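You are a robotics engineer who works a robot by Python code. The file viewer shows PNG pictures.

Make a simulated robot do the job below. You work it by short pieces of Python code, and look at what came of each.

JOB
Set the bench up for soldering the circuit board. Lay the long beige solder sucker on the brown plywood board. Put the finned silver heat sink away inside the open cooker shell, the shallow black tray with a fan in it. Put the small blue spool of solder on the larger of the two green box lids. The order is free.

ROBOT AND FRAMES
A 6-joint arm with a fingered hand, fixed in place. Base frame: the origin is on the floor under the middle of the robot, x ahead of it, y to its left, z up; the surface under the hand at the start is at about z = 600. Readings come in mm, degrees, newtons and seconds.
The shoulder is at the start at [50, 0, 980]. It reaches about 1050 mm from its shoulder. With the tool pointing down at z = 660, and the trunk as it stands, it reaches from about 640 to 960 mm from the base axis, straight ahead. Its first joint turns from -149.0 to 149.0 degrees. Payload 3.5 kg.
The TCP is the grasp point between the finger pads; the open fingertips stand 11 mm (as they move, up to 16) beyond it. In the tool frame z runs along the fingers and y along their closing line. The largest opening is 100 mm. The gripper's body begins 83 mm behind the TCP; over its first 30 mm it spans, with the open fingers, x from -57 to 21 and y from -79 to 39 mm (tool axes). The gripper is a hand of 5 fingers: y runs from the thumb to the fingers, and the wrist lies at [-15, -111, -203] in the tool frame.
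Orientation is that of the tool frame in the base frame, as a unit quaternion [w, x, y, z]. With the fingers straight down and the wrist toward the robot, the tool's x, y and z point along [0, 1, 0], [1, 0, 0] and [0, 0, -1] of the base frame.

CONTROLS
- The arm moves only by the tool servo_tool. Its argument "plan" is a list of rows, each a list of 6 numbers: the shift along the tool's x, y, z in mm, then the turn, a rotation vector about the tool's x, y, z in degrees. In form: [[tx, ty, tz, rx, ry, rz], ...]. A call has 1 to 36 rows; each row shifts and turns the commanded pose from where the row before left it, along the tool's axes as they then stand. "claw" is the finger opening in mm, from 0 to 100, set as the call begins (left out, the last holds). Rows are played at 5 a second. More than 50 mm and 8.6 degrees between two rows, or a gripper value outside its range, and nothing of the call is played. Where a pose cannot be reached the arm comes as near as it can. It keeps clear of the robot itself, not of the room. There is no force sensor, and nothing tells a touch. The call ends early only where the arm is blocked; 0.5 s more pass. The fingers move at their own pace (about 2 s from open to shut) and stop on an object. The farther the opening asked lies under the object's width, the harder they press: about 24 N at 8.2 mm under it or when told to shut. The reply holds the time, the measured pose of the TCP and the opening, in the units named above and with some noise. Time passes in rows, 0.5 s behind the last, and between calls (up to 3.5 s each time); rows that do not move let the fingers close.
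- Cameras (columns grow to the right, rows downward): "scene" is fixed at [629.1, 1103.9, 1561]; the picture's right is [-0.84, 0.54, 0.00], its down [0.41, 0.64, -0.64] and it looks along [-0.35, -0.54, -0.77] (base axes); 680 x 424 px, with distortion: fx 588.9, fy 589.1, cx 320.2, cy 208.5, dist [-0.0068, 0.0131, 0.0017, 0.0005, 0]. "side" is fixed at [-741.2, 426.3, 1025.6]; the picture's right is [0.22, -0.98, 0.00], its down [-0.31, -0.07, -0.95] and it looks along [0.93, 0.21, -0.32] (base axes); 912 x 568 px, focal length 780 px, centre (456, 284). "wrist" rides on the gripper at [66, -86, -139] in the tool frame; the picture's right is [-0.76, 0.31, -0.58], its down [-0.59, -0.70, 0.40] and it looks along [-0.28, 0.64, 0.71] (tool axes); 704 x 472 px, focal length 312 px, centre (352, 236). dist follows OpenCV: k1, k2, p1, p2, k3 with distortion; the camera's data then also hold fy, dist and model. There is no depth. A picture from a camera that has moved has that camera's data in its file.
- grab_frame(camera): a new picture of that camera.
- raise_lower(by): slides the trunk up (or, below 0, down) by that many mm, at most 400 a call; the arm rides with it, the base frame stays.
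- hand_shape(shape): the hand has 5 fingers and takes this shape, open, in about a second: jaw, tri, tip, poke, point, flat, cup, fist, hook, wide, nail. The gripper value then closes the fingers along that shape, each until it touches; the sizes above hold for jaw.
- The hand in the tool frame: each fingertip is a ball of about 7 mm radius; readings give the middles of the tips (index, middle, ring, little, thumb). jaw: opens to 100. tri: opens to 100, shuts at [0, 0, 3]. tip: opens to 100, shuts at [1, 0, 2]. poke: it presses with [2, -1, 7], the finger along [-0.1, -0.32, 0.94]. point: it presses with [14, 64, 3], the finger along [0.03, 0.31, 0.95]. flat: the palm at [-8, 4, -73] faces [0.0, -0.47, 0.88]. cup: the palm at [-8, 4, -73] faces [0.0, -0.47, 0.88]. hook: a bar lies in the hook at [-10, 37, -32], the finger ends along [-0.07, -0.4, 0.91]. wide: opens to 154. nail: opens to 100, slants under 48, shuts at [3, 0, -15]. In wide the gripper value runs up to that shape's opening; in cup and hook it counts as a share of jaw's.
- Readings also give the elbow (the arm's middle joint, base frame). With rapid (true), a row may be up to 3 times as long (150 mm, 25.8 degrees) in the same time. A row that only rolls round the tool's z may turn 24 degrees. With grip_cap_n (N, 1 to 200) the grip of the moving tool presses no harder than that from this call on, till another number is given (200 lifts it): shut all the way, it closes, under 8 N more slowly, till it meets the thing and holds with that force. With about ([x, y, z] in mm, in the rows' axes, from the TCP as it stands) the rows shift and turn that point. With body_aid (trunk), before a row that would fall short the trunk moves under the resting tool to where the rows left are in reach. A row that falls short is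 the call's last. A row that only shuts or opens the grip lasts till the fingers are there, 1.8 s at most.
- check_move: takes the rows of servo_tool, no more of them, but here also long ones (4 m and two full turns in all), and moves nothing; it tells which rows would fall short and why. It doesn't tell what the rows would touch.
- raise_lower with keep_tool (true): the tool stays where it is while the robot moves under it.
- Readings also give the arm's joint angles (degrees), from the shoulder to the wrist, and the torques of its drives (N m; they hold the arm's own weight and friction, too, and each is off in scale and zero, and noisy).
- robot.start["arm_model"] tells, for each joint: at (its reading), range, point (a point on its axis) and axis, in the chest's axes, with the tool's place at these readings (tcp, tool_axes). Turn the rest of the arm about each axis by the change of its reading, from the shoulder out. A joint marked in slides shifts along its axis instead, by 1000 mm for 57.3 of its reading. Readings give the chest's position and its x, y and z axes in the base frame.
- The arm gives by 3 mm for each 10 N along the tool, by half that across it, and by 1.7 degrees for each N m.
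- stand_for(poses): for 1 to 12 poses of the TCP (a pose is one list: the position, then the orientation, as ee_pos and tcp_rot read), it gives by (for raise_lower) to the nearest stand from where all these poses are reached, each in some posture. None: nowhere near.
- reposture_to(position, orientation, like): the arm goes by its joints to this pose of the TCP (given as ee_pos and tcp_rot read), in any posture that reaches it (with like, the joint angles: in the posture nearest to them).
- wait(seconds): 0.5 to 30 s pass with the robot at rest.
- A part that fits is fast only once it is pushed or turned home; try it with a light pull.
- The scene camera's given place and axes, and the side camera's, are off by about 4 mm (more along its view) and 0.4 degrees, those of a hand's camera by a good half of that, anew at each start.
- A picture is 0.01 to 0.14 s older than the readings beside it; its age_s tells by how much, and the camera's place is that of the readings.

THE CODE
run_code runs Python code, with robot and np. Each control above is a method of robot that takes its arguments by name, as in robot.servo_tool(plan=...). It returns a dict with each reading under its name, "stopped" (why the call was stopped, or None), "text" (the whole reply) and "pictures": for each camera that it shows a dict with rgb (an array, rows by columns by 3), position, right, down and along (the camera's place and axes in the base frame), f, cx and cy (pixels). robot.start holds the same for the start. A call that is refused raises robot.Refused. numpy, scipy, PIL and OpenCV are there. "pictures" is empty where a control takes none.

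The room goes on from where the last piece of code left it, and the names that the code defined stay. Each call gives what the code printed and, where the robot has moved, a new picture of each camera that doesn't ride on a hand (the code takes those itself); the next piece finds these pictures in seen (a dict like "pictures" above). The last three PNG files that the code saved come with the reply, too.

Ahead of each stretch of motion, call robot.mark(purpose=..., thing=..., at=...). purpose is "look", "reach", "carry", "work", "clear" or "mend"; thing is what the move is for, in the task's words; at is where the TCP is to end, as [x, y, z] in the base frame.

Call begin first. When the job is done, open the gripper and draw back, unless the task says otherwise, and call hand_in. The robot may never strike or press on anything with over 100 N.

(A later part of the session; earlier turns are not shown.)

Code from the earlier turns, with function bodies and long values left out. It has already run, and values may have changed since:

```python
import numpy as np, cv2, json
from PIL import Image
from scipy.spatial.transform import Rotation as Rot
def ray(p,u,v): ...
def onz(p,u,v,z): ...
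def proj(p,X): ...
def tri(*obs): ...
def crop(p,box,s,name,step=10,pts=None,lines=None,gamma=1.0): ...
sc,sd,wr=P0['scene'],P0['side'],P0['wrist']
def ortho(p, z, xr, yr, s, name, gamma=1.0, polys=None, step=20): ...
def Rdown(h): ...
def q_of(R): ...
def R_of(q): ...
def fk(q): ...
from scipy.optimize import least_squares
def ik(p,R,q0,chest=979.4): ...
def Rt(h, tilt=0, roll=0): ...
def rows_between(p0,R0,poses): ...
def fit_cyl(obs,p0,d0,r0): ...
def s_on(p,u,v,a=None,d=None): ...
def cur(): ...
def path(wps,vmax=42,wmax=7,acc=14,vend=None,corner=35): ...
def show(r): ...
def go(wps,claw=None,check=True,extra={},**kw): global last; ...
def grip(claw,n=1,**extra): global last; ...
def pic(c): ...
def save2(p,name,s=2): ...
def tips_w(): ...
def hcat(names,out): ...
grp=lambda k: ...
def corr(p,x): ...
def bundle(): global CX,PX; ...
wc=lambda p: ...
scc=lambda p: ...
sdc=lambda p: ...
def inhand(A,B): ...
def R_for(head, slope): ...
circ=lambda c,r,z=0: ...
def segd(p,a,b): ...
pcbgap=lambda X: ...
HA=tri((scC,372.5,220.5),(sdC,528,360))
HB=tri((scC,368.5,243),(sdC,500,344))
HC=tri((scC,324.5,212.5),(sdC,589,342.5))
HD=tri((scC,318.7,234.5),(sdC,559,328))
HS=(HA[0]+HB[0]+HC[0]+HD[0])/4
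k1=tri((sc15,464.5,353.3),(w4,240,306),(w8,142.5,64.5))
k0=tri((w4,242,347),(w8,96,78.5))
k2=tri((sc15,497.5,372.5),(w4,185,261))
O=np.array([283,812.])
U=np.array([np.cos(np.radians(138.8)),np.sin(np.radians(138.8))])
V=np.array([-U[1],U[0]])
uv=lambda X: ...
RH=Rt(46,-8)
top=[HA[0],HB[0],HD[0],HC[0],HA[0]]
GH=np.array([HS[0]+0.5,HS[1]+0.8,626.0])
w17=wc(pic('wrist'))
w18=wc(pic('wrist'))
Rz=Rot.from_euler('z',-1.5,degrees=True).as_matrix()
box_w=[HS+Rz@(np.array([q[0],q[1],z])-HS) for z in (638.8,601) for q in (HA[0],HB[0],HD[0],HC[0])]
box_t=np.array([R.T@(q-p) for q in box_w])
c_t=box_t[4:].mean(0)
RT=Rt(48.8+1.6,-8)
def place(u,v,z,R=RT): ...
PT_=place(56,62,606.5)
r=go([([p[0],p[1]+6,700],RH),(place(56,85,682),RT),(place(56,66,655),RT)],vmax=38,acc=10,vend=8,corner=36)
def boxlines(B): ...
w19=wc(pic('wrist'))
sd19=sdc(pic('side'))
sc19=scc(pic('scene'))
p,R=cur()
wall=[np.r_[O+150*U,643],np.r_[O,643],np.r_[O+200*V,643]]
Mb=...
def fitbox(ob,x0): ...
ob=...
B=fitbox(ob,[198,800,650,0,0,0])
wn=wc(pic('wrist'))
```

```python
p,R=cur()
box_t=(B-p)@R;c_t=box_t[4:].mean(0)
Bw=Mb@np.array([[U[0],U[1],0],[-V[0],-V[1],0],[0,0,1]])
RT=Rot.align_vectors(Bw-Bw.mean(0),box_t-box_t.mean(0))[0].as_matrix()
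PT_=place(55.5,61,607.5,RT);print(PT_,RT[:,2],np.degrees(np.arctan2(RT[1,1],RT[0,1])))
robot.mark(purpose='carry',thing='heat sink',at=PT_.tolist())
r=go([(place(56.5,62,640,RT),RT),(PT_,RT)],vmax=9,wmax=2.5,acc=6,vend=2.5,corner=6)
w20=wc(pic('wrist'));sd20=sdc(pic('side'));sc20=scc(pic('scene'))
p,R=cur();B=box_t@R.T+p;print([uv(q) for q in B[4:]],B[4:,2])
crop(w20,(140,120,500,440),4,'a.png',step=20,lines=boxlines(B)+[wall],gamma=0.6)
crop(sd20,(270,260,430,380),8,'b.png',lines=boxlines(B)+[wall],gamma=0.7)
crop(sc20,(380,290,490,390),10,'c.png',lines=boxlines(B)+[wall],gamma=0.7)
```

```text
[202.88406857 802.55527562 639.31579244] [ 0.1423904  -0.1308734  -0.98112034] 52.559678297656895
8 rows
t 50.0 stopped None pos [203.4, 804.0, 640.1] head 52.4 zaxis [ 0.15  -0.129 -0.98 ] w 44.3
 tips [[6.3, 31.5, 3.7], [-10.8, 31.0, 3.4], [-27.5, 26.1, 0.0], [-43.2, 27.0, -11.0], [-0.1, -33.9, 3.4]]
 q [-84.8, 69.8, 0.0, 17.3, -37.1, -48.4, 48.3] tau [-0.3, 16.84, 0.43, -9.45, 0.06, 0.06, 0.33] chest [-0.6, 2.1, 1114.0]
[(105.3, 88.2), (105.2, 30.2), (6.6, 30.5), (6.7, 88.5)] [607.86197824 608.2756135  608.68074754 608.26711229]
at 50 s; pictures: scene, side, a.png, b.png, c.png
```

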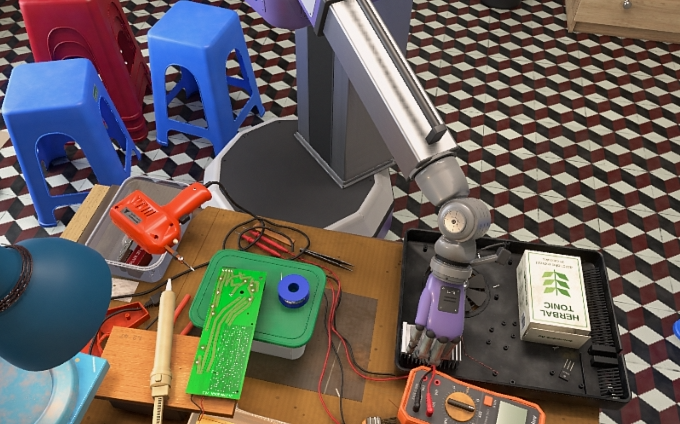

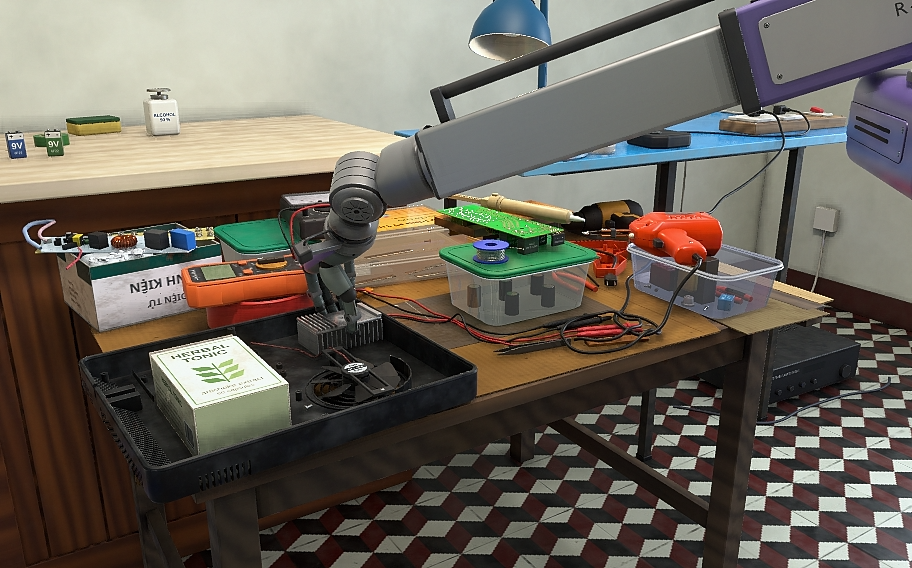

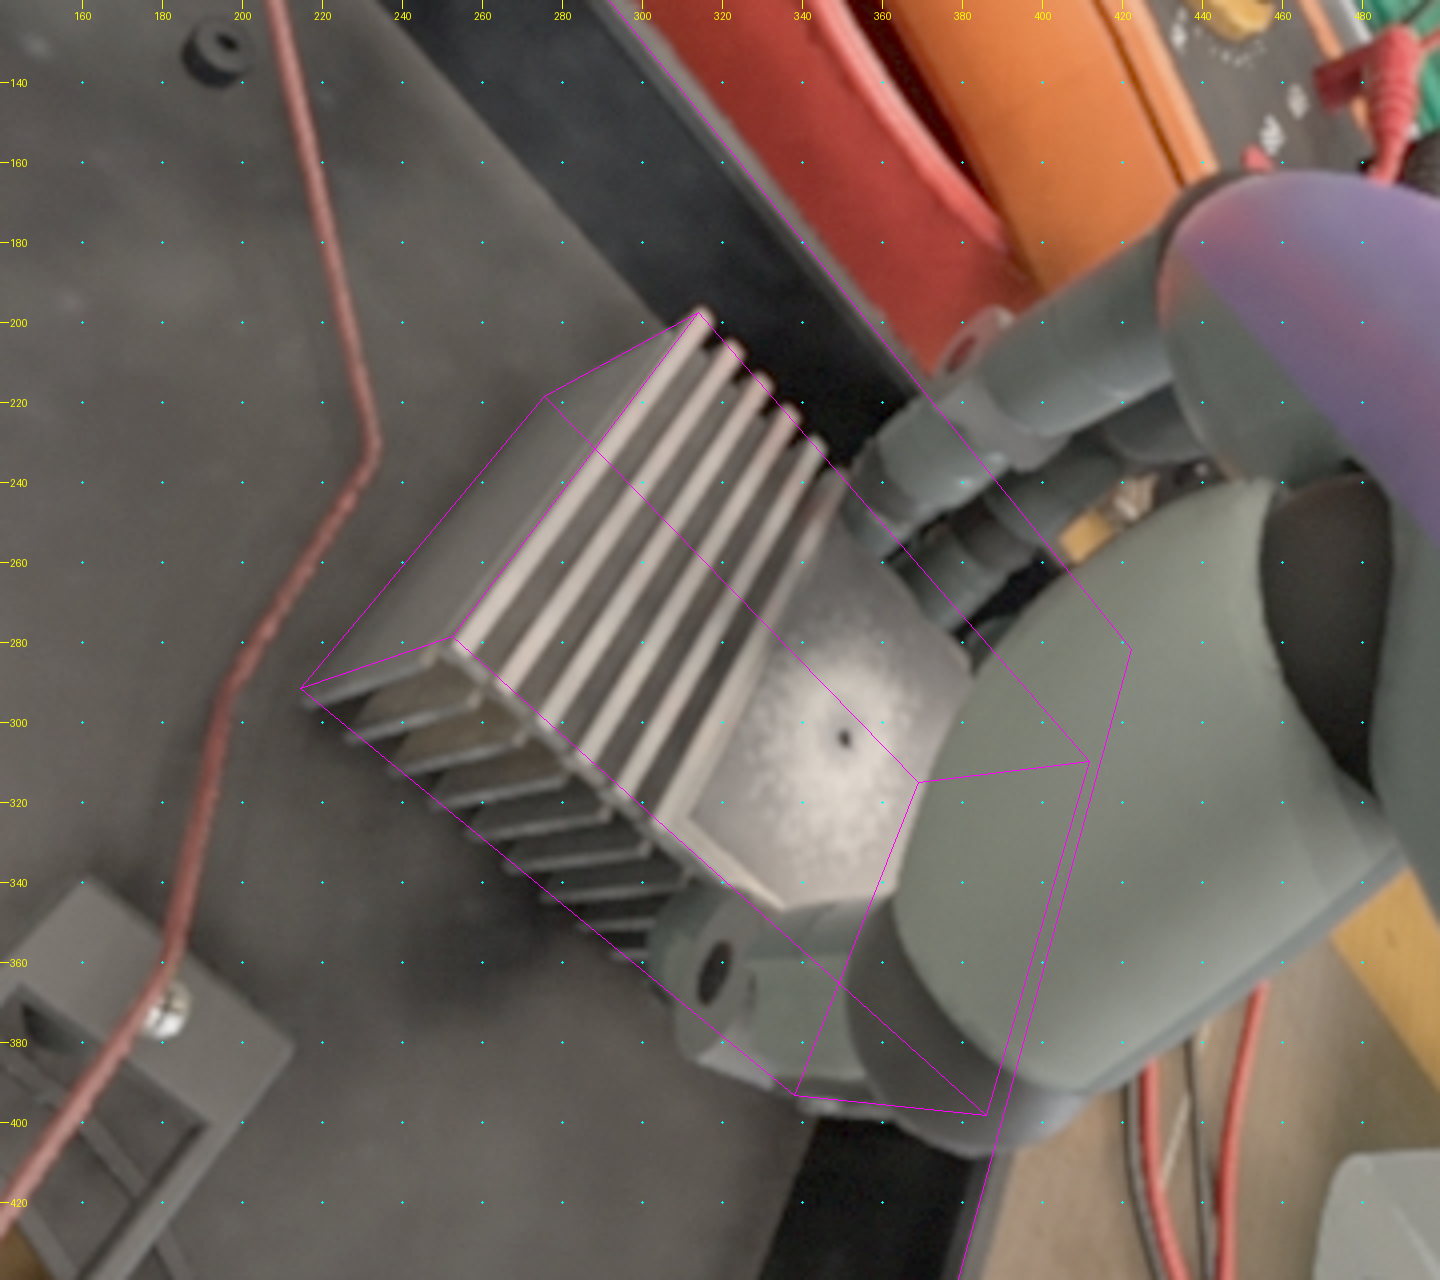

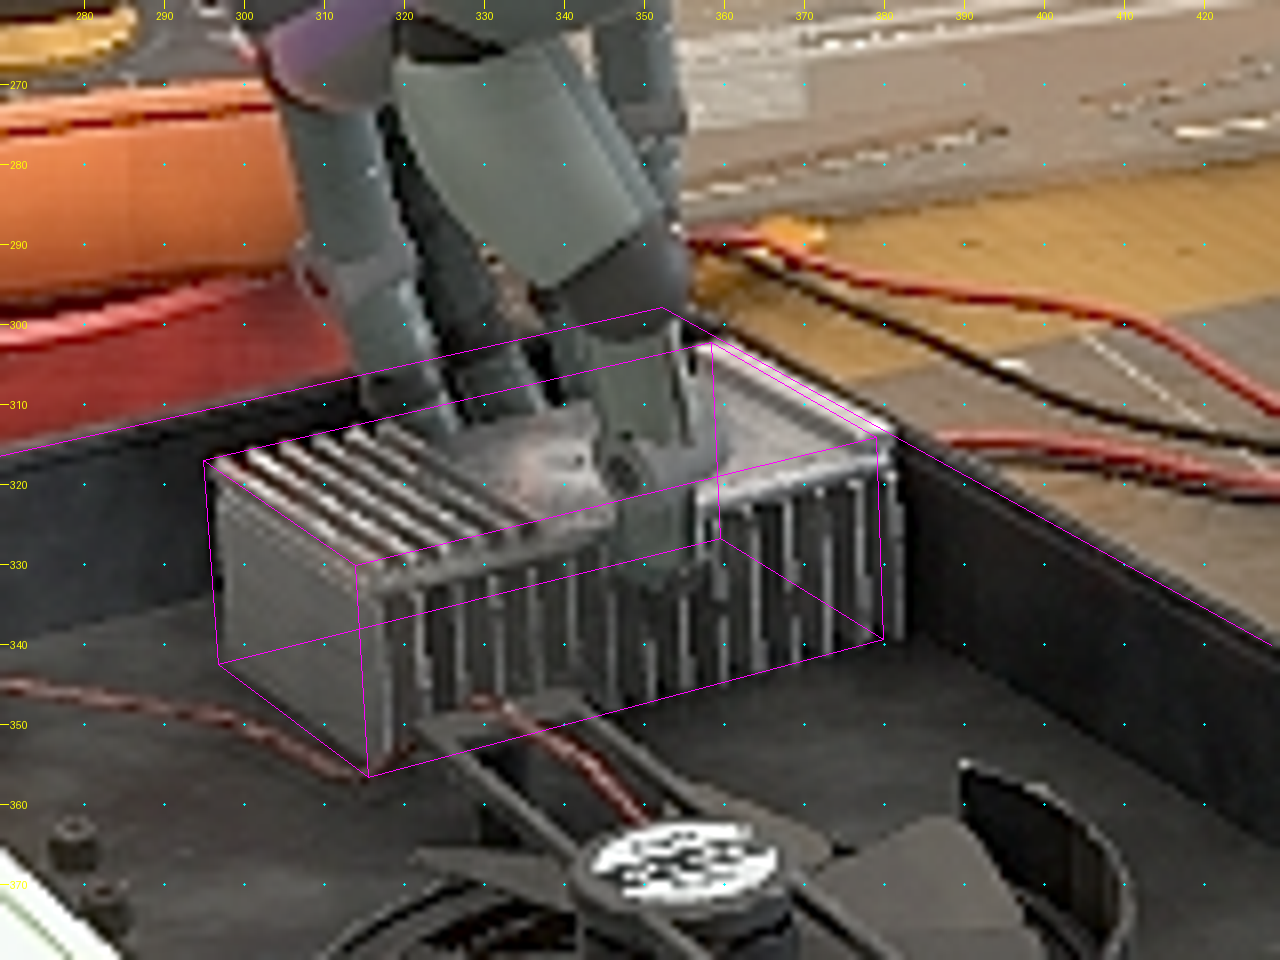

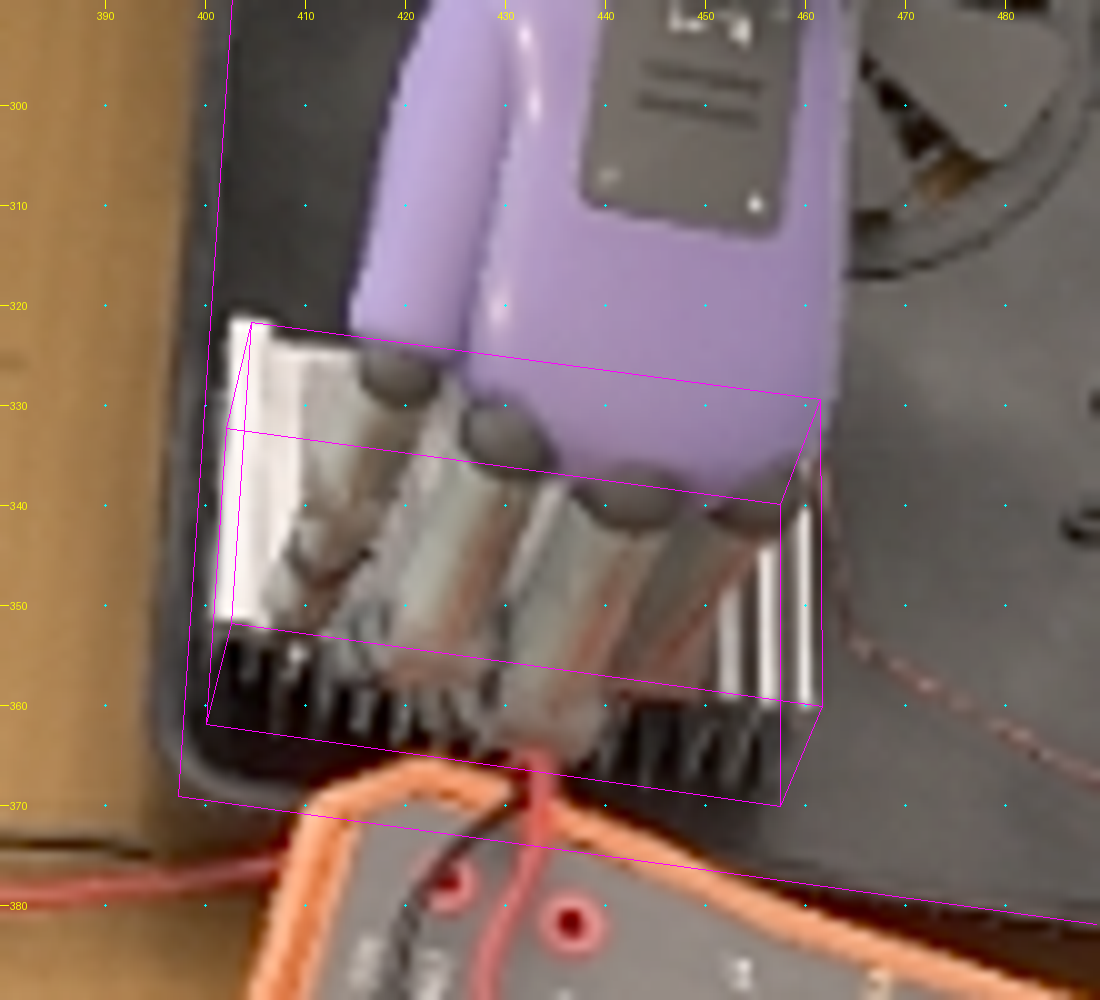

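```python
p,R=cur()
END=p+np.array([-12,-50,135.])
robot.mark(purpose='clear',thing='heat sink',at=END.tolist())
r=grip(68)
w21=wc(pic('wrist'));crop(w21,(140,120,500,440),4,'a.png',step=20,lines=boxlines(B),gamma=0.6)
print([(uv(t),t[2].round(1)) for t in tips_w()])
```

```text
t 51.6 stopped None pos [203.7, 802.3, 637.5] head 52.5 zaxis [ 0.142 -0.134 -0.981] w 67.6
 tips [[6.2, 40.3, 3.7], [-11.4, 41.7, 3.5], [-29.1, 41.0, 0.1], [-43.4, 42.3, -15.1], [-0.1, -42.2, 2.9]]
 q [-84.6, 69.8, 0.0, 17.3, -36.3, -48.3, 47.8] tau [0.23, 20.14, 0.38, -9.27, -0.28, 0.32, 0.22] chest [-0.5, 2.4, 1113.9]
[((61.2, 19.8), np.float64(631.8)), ((44.1, 17.2), np.float64(635.4)), ((27.4, 16.7), np.float64(642.2)), ((16.5, 14.3), np.float64(659.9)), ((49.9, 101.7), np.float64(635.5))]
at 52 s; pictures: scene, side, a.png
```

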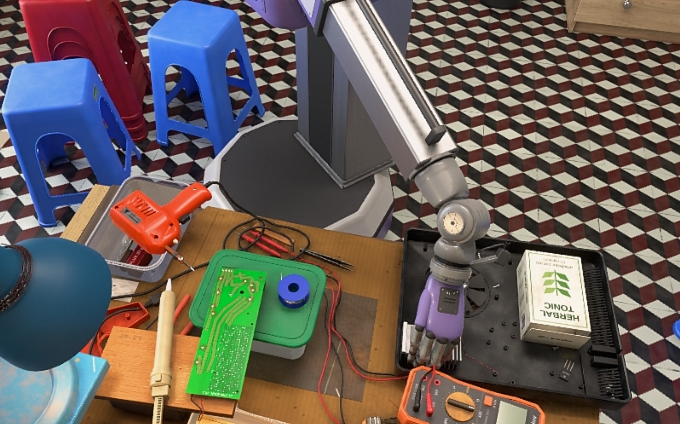

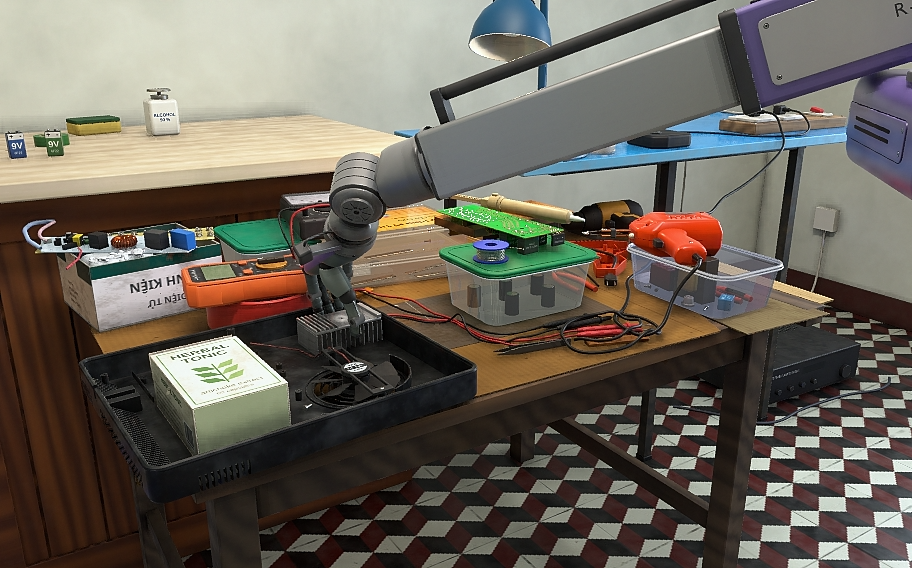

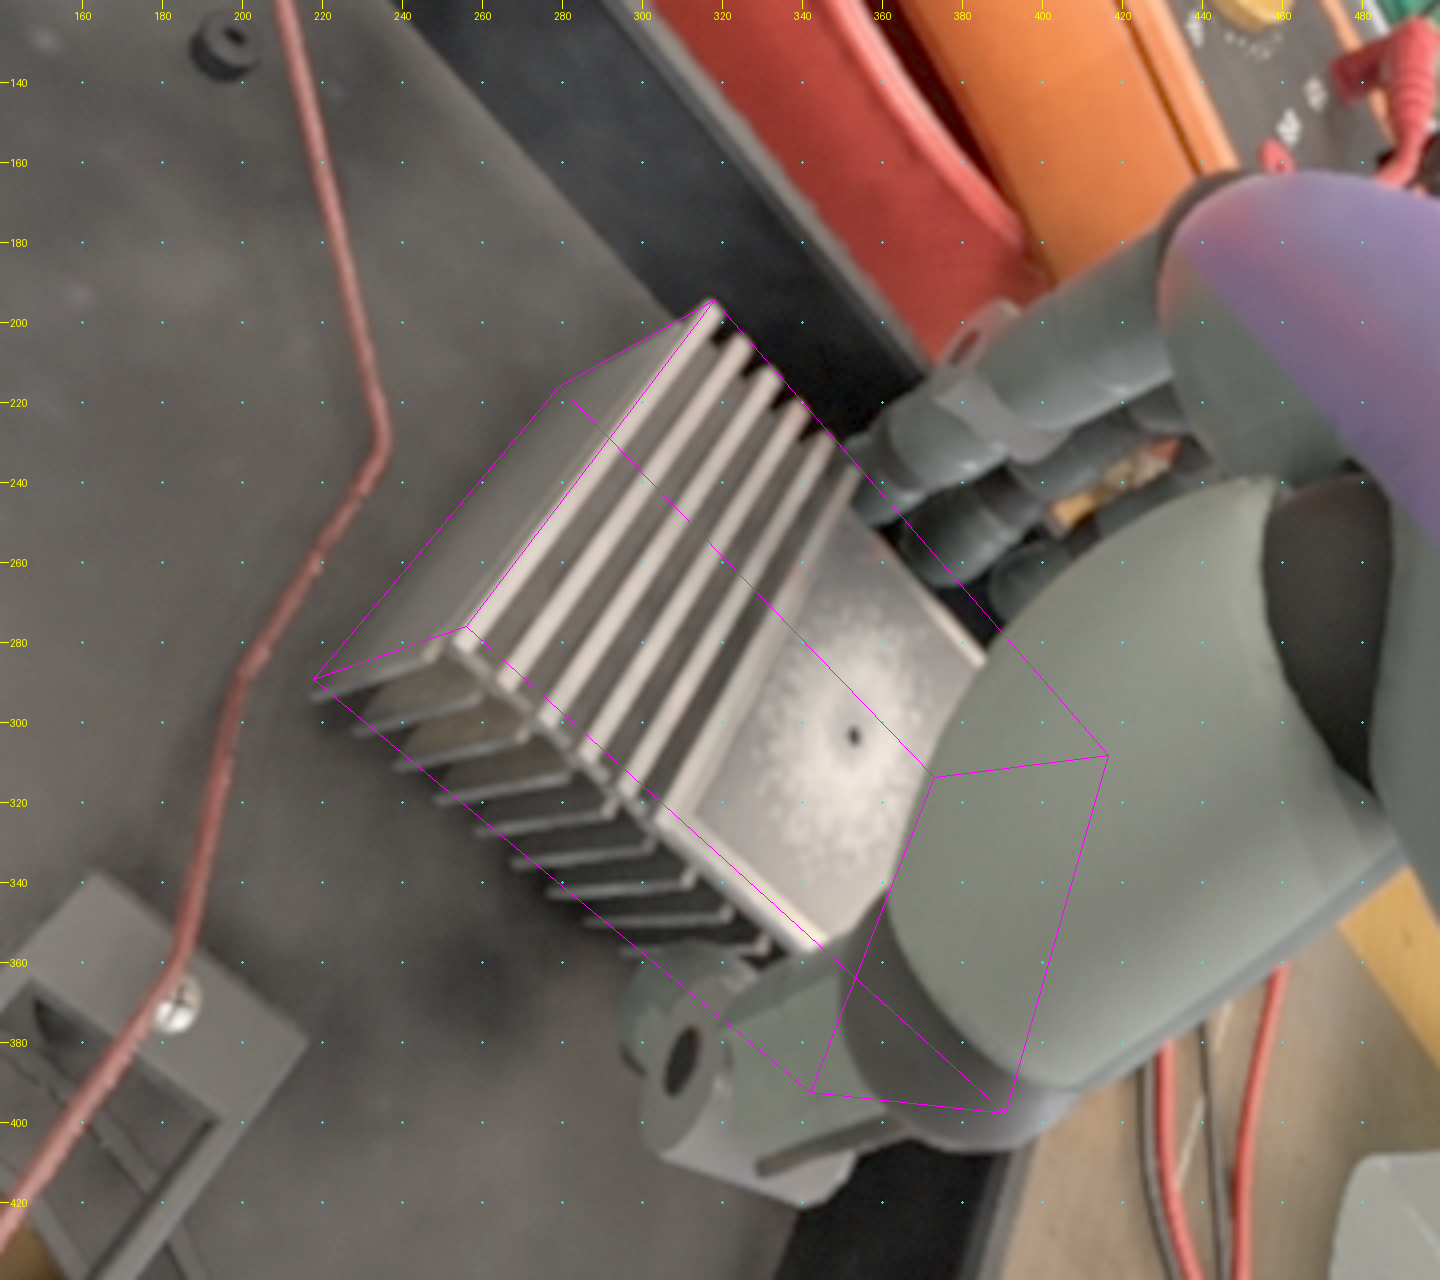

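```python
p,R=cur()
END=np.array([195,715,800.])
robot.mark(purpose='clear',thing='heat sink',at=END.tolist())
r=go([(p+[0,0,75],R),(END,Rt(52,-6))],vmax=36,acc=10,corner=30)
scF,sdF,wF=scc(pic('scene')),sdc(pic('side')),wc(pic('wrist'))
save2(wF,'a.png')
def both(a,b,box,s,name):
    A=Image.fromarray(a['rgb']).crop(box);Bi=Image.fromarray(b['rgb']).crop(box);o=Image.new('RGB',(A.width,2*A.height));o.paste(A,(0,0));o.paste(Bi,(0,A.height));o.resize((o.width*s,o.height*s),Image.BICUBIC).save(name)
both(sc,scF,(60,170,650,424),3,'b.png');both(sd,sdF,(20,170,820,510),2,'c.png')
print('spool',tri((scF,293.5,288),(sdF,490.7,244.3)))
```

```text
10 rows
t 54.0 stopped None pos [193.3, 715.1, 799.9] head 52.4 zaxis [ 0.084 -0.064 -0.994] w 67.3
 tips [[6.2, 40.3, 3.7], [-11.4, 41.7, 3.5], [-29.1, 41.0, 0.1], [-43.4, 42.3, -15.1], [-0.1, -42.2, 2.9]]
 q [-83.5, 80.3, 0.0, 9.3, -28.7, -53.2, 41.0] tau [0.16, 17.8, 0.4, -4.56, -0.21, 0.4, 0.25] chest [-0.5, 2.0, 1113.9]
spool (array([367.7, 622.1, 712.8]), [0.9, 0.9])
at 54 s; pictures: scene, side, a.png, b.png, c.png
```

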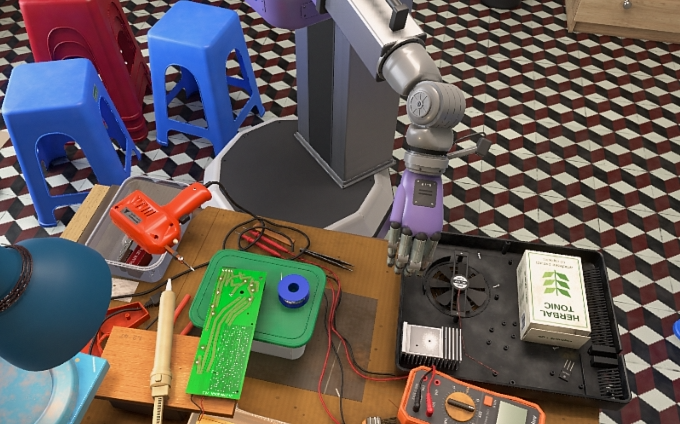

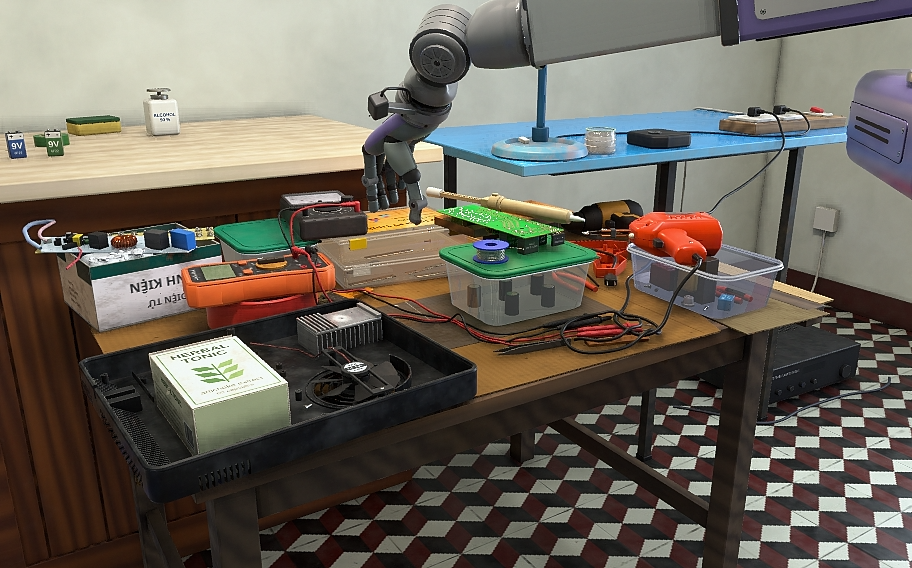

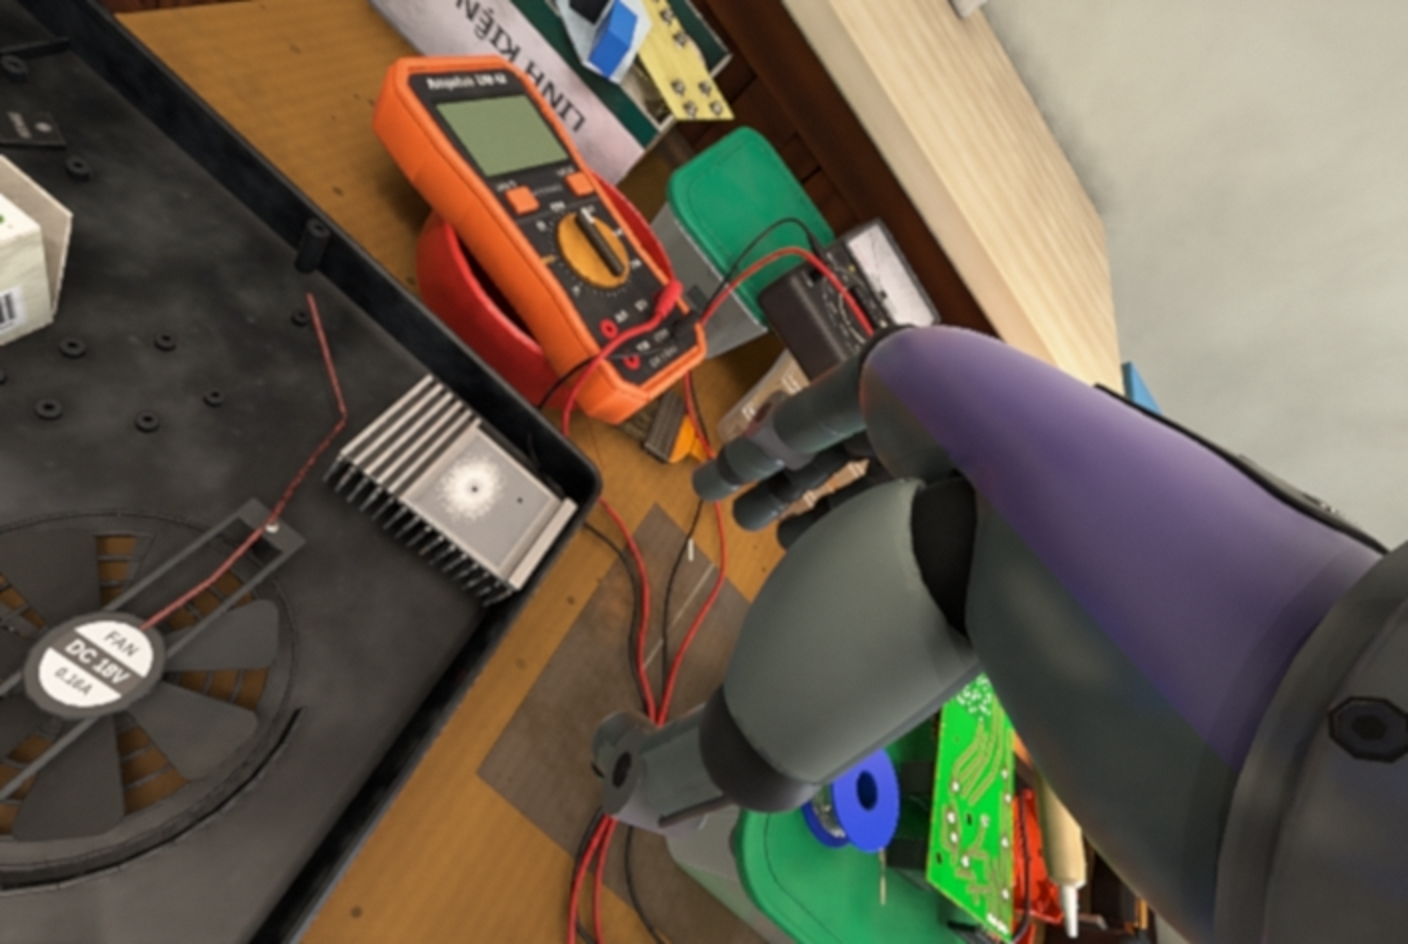

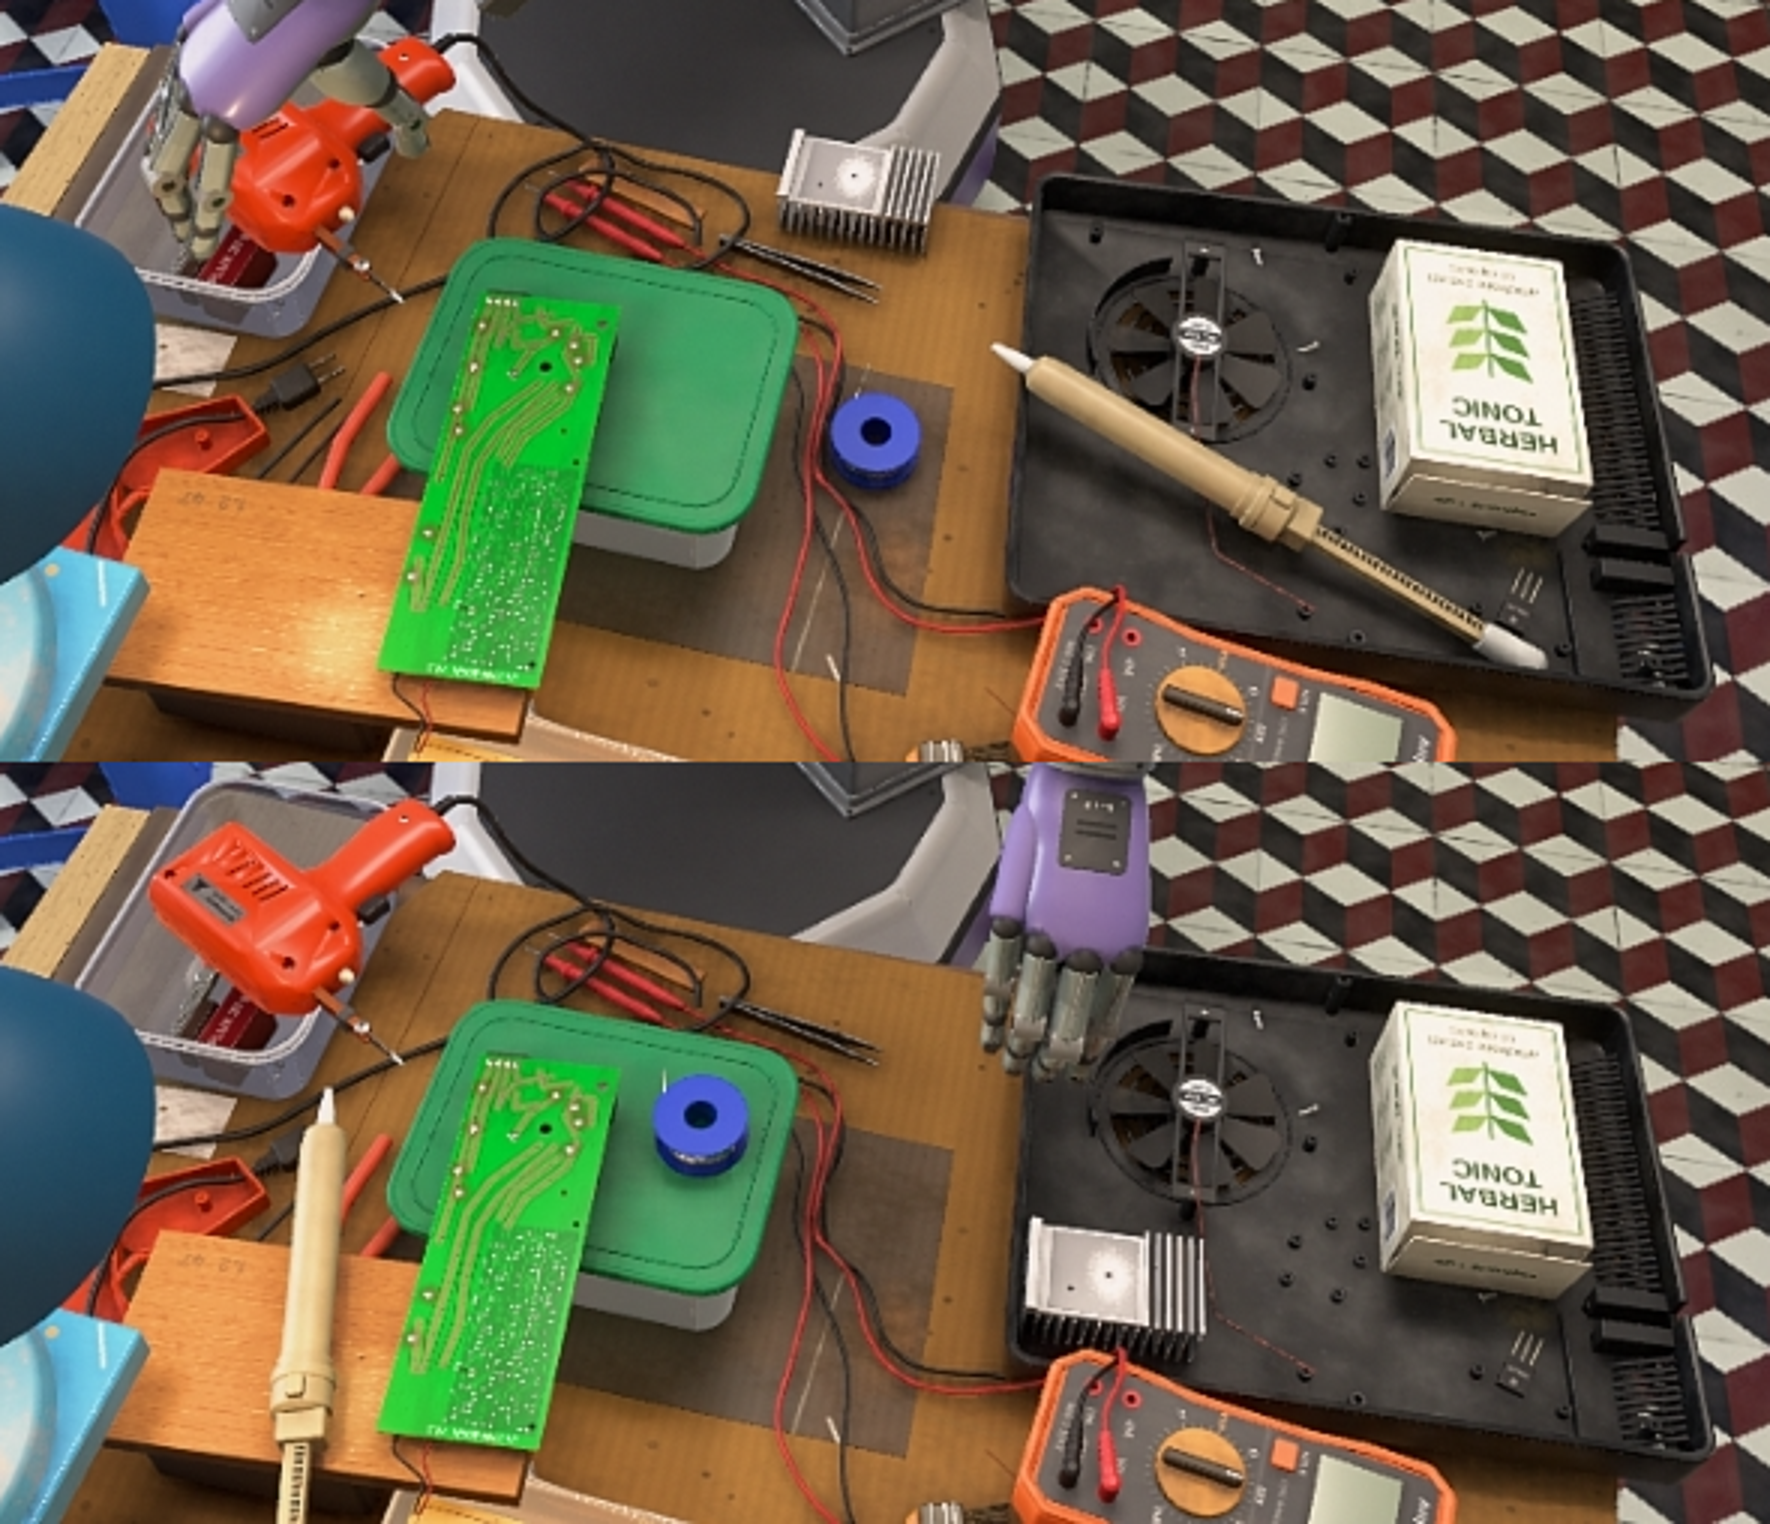

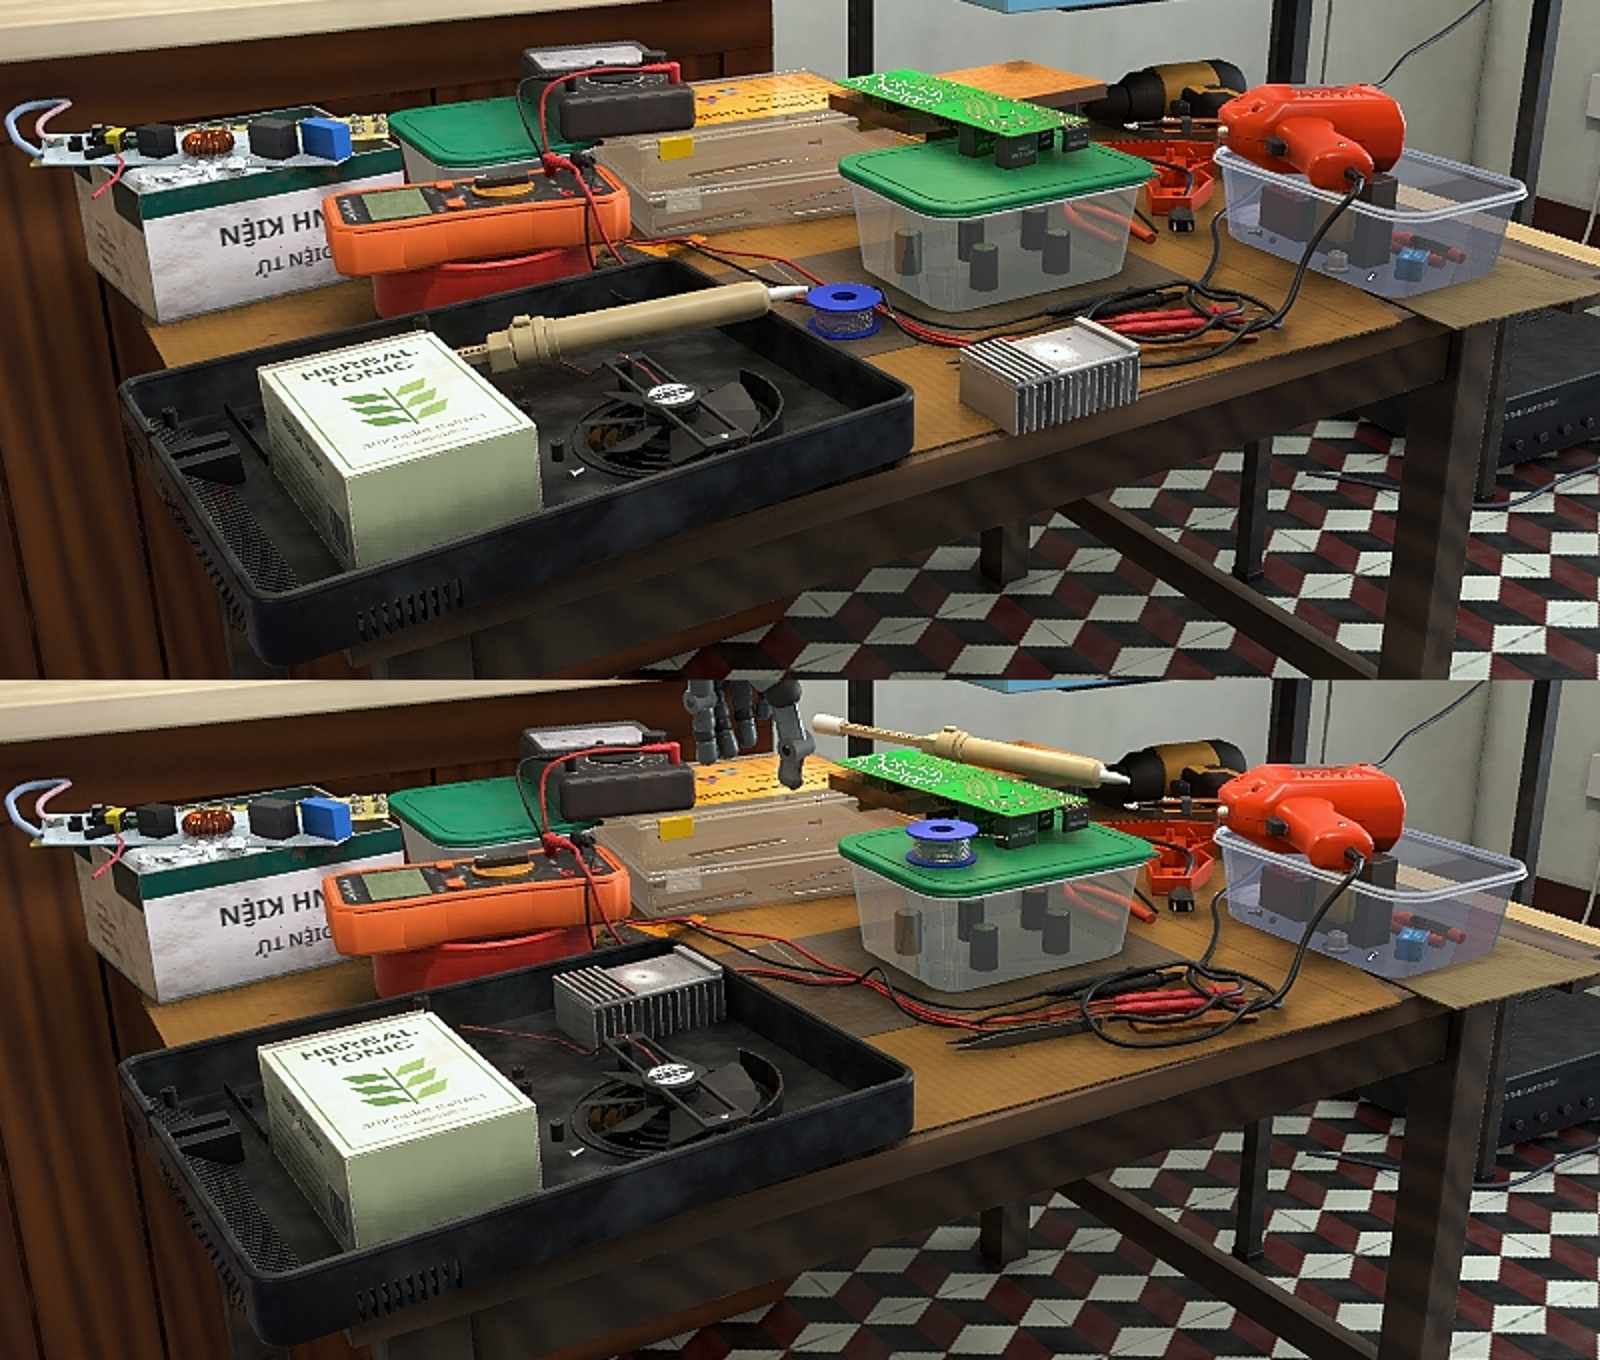

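Request:
hand_in()

```text
Handed in.
```

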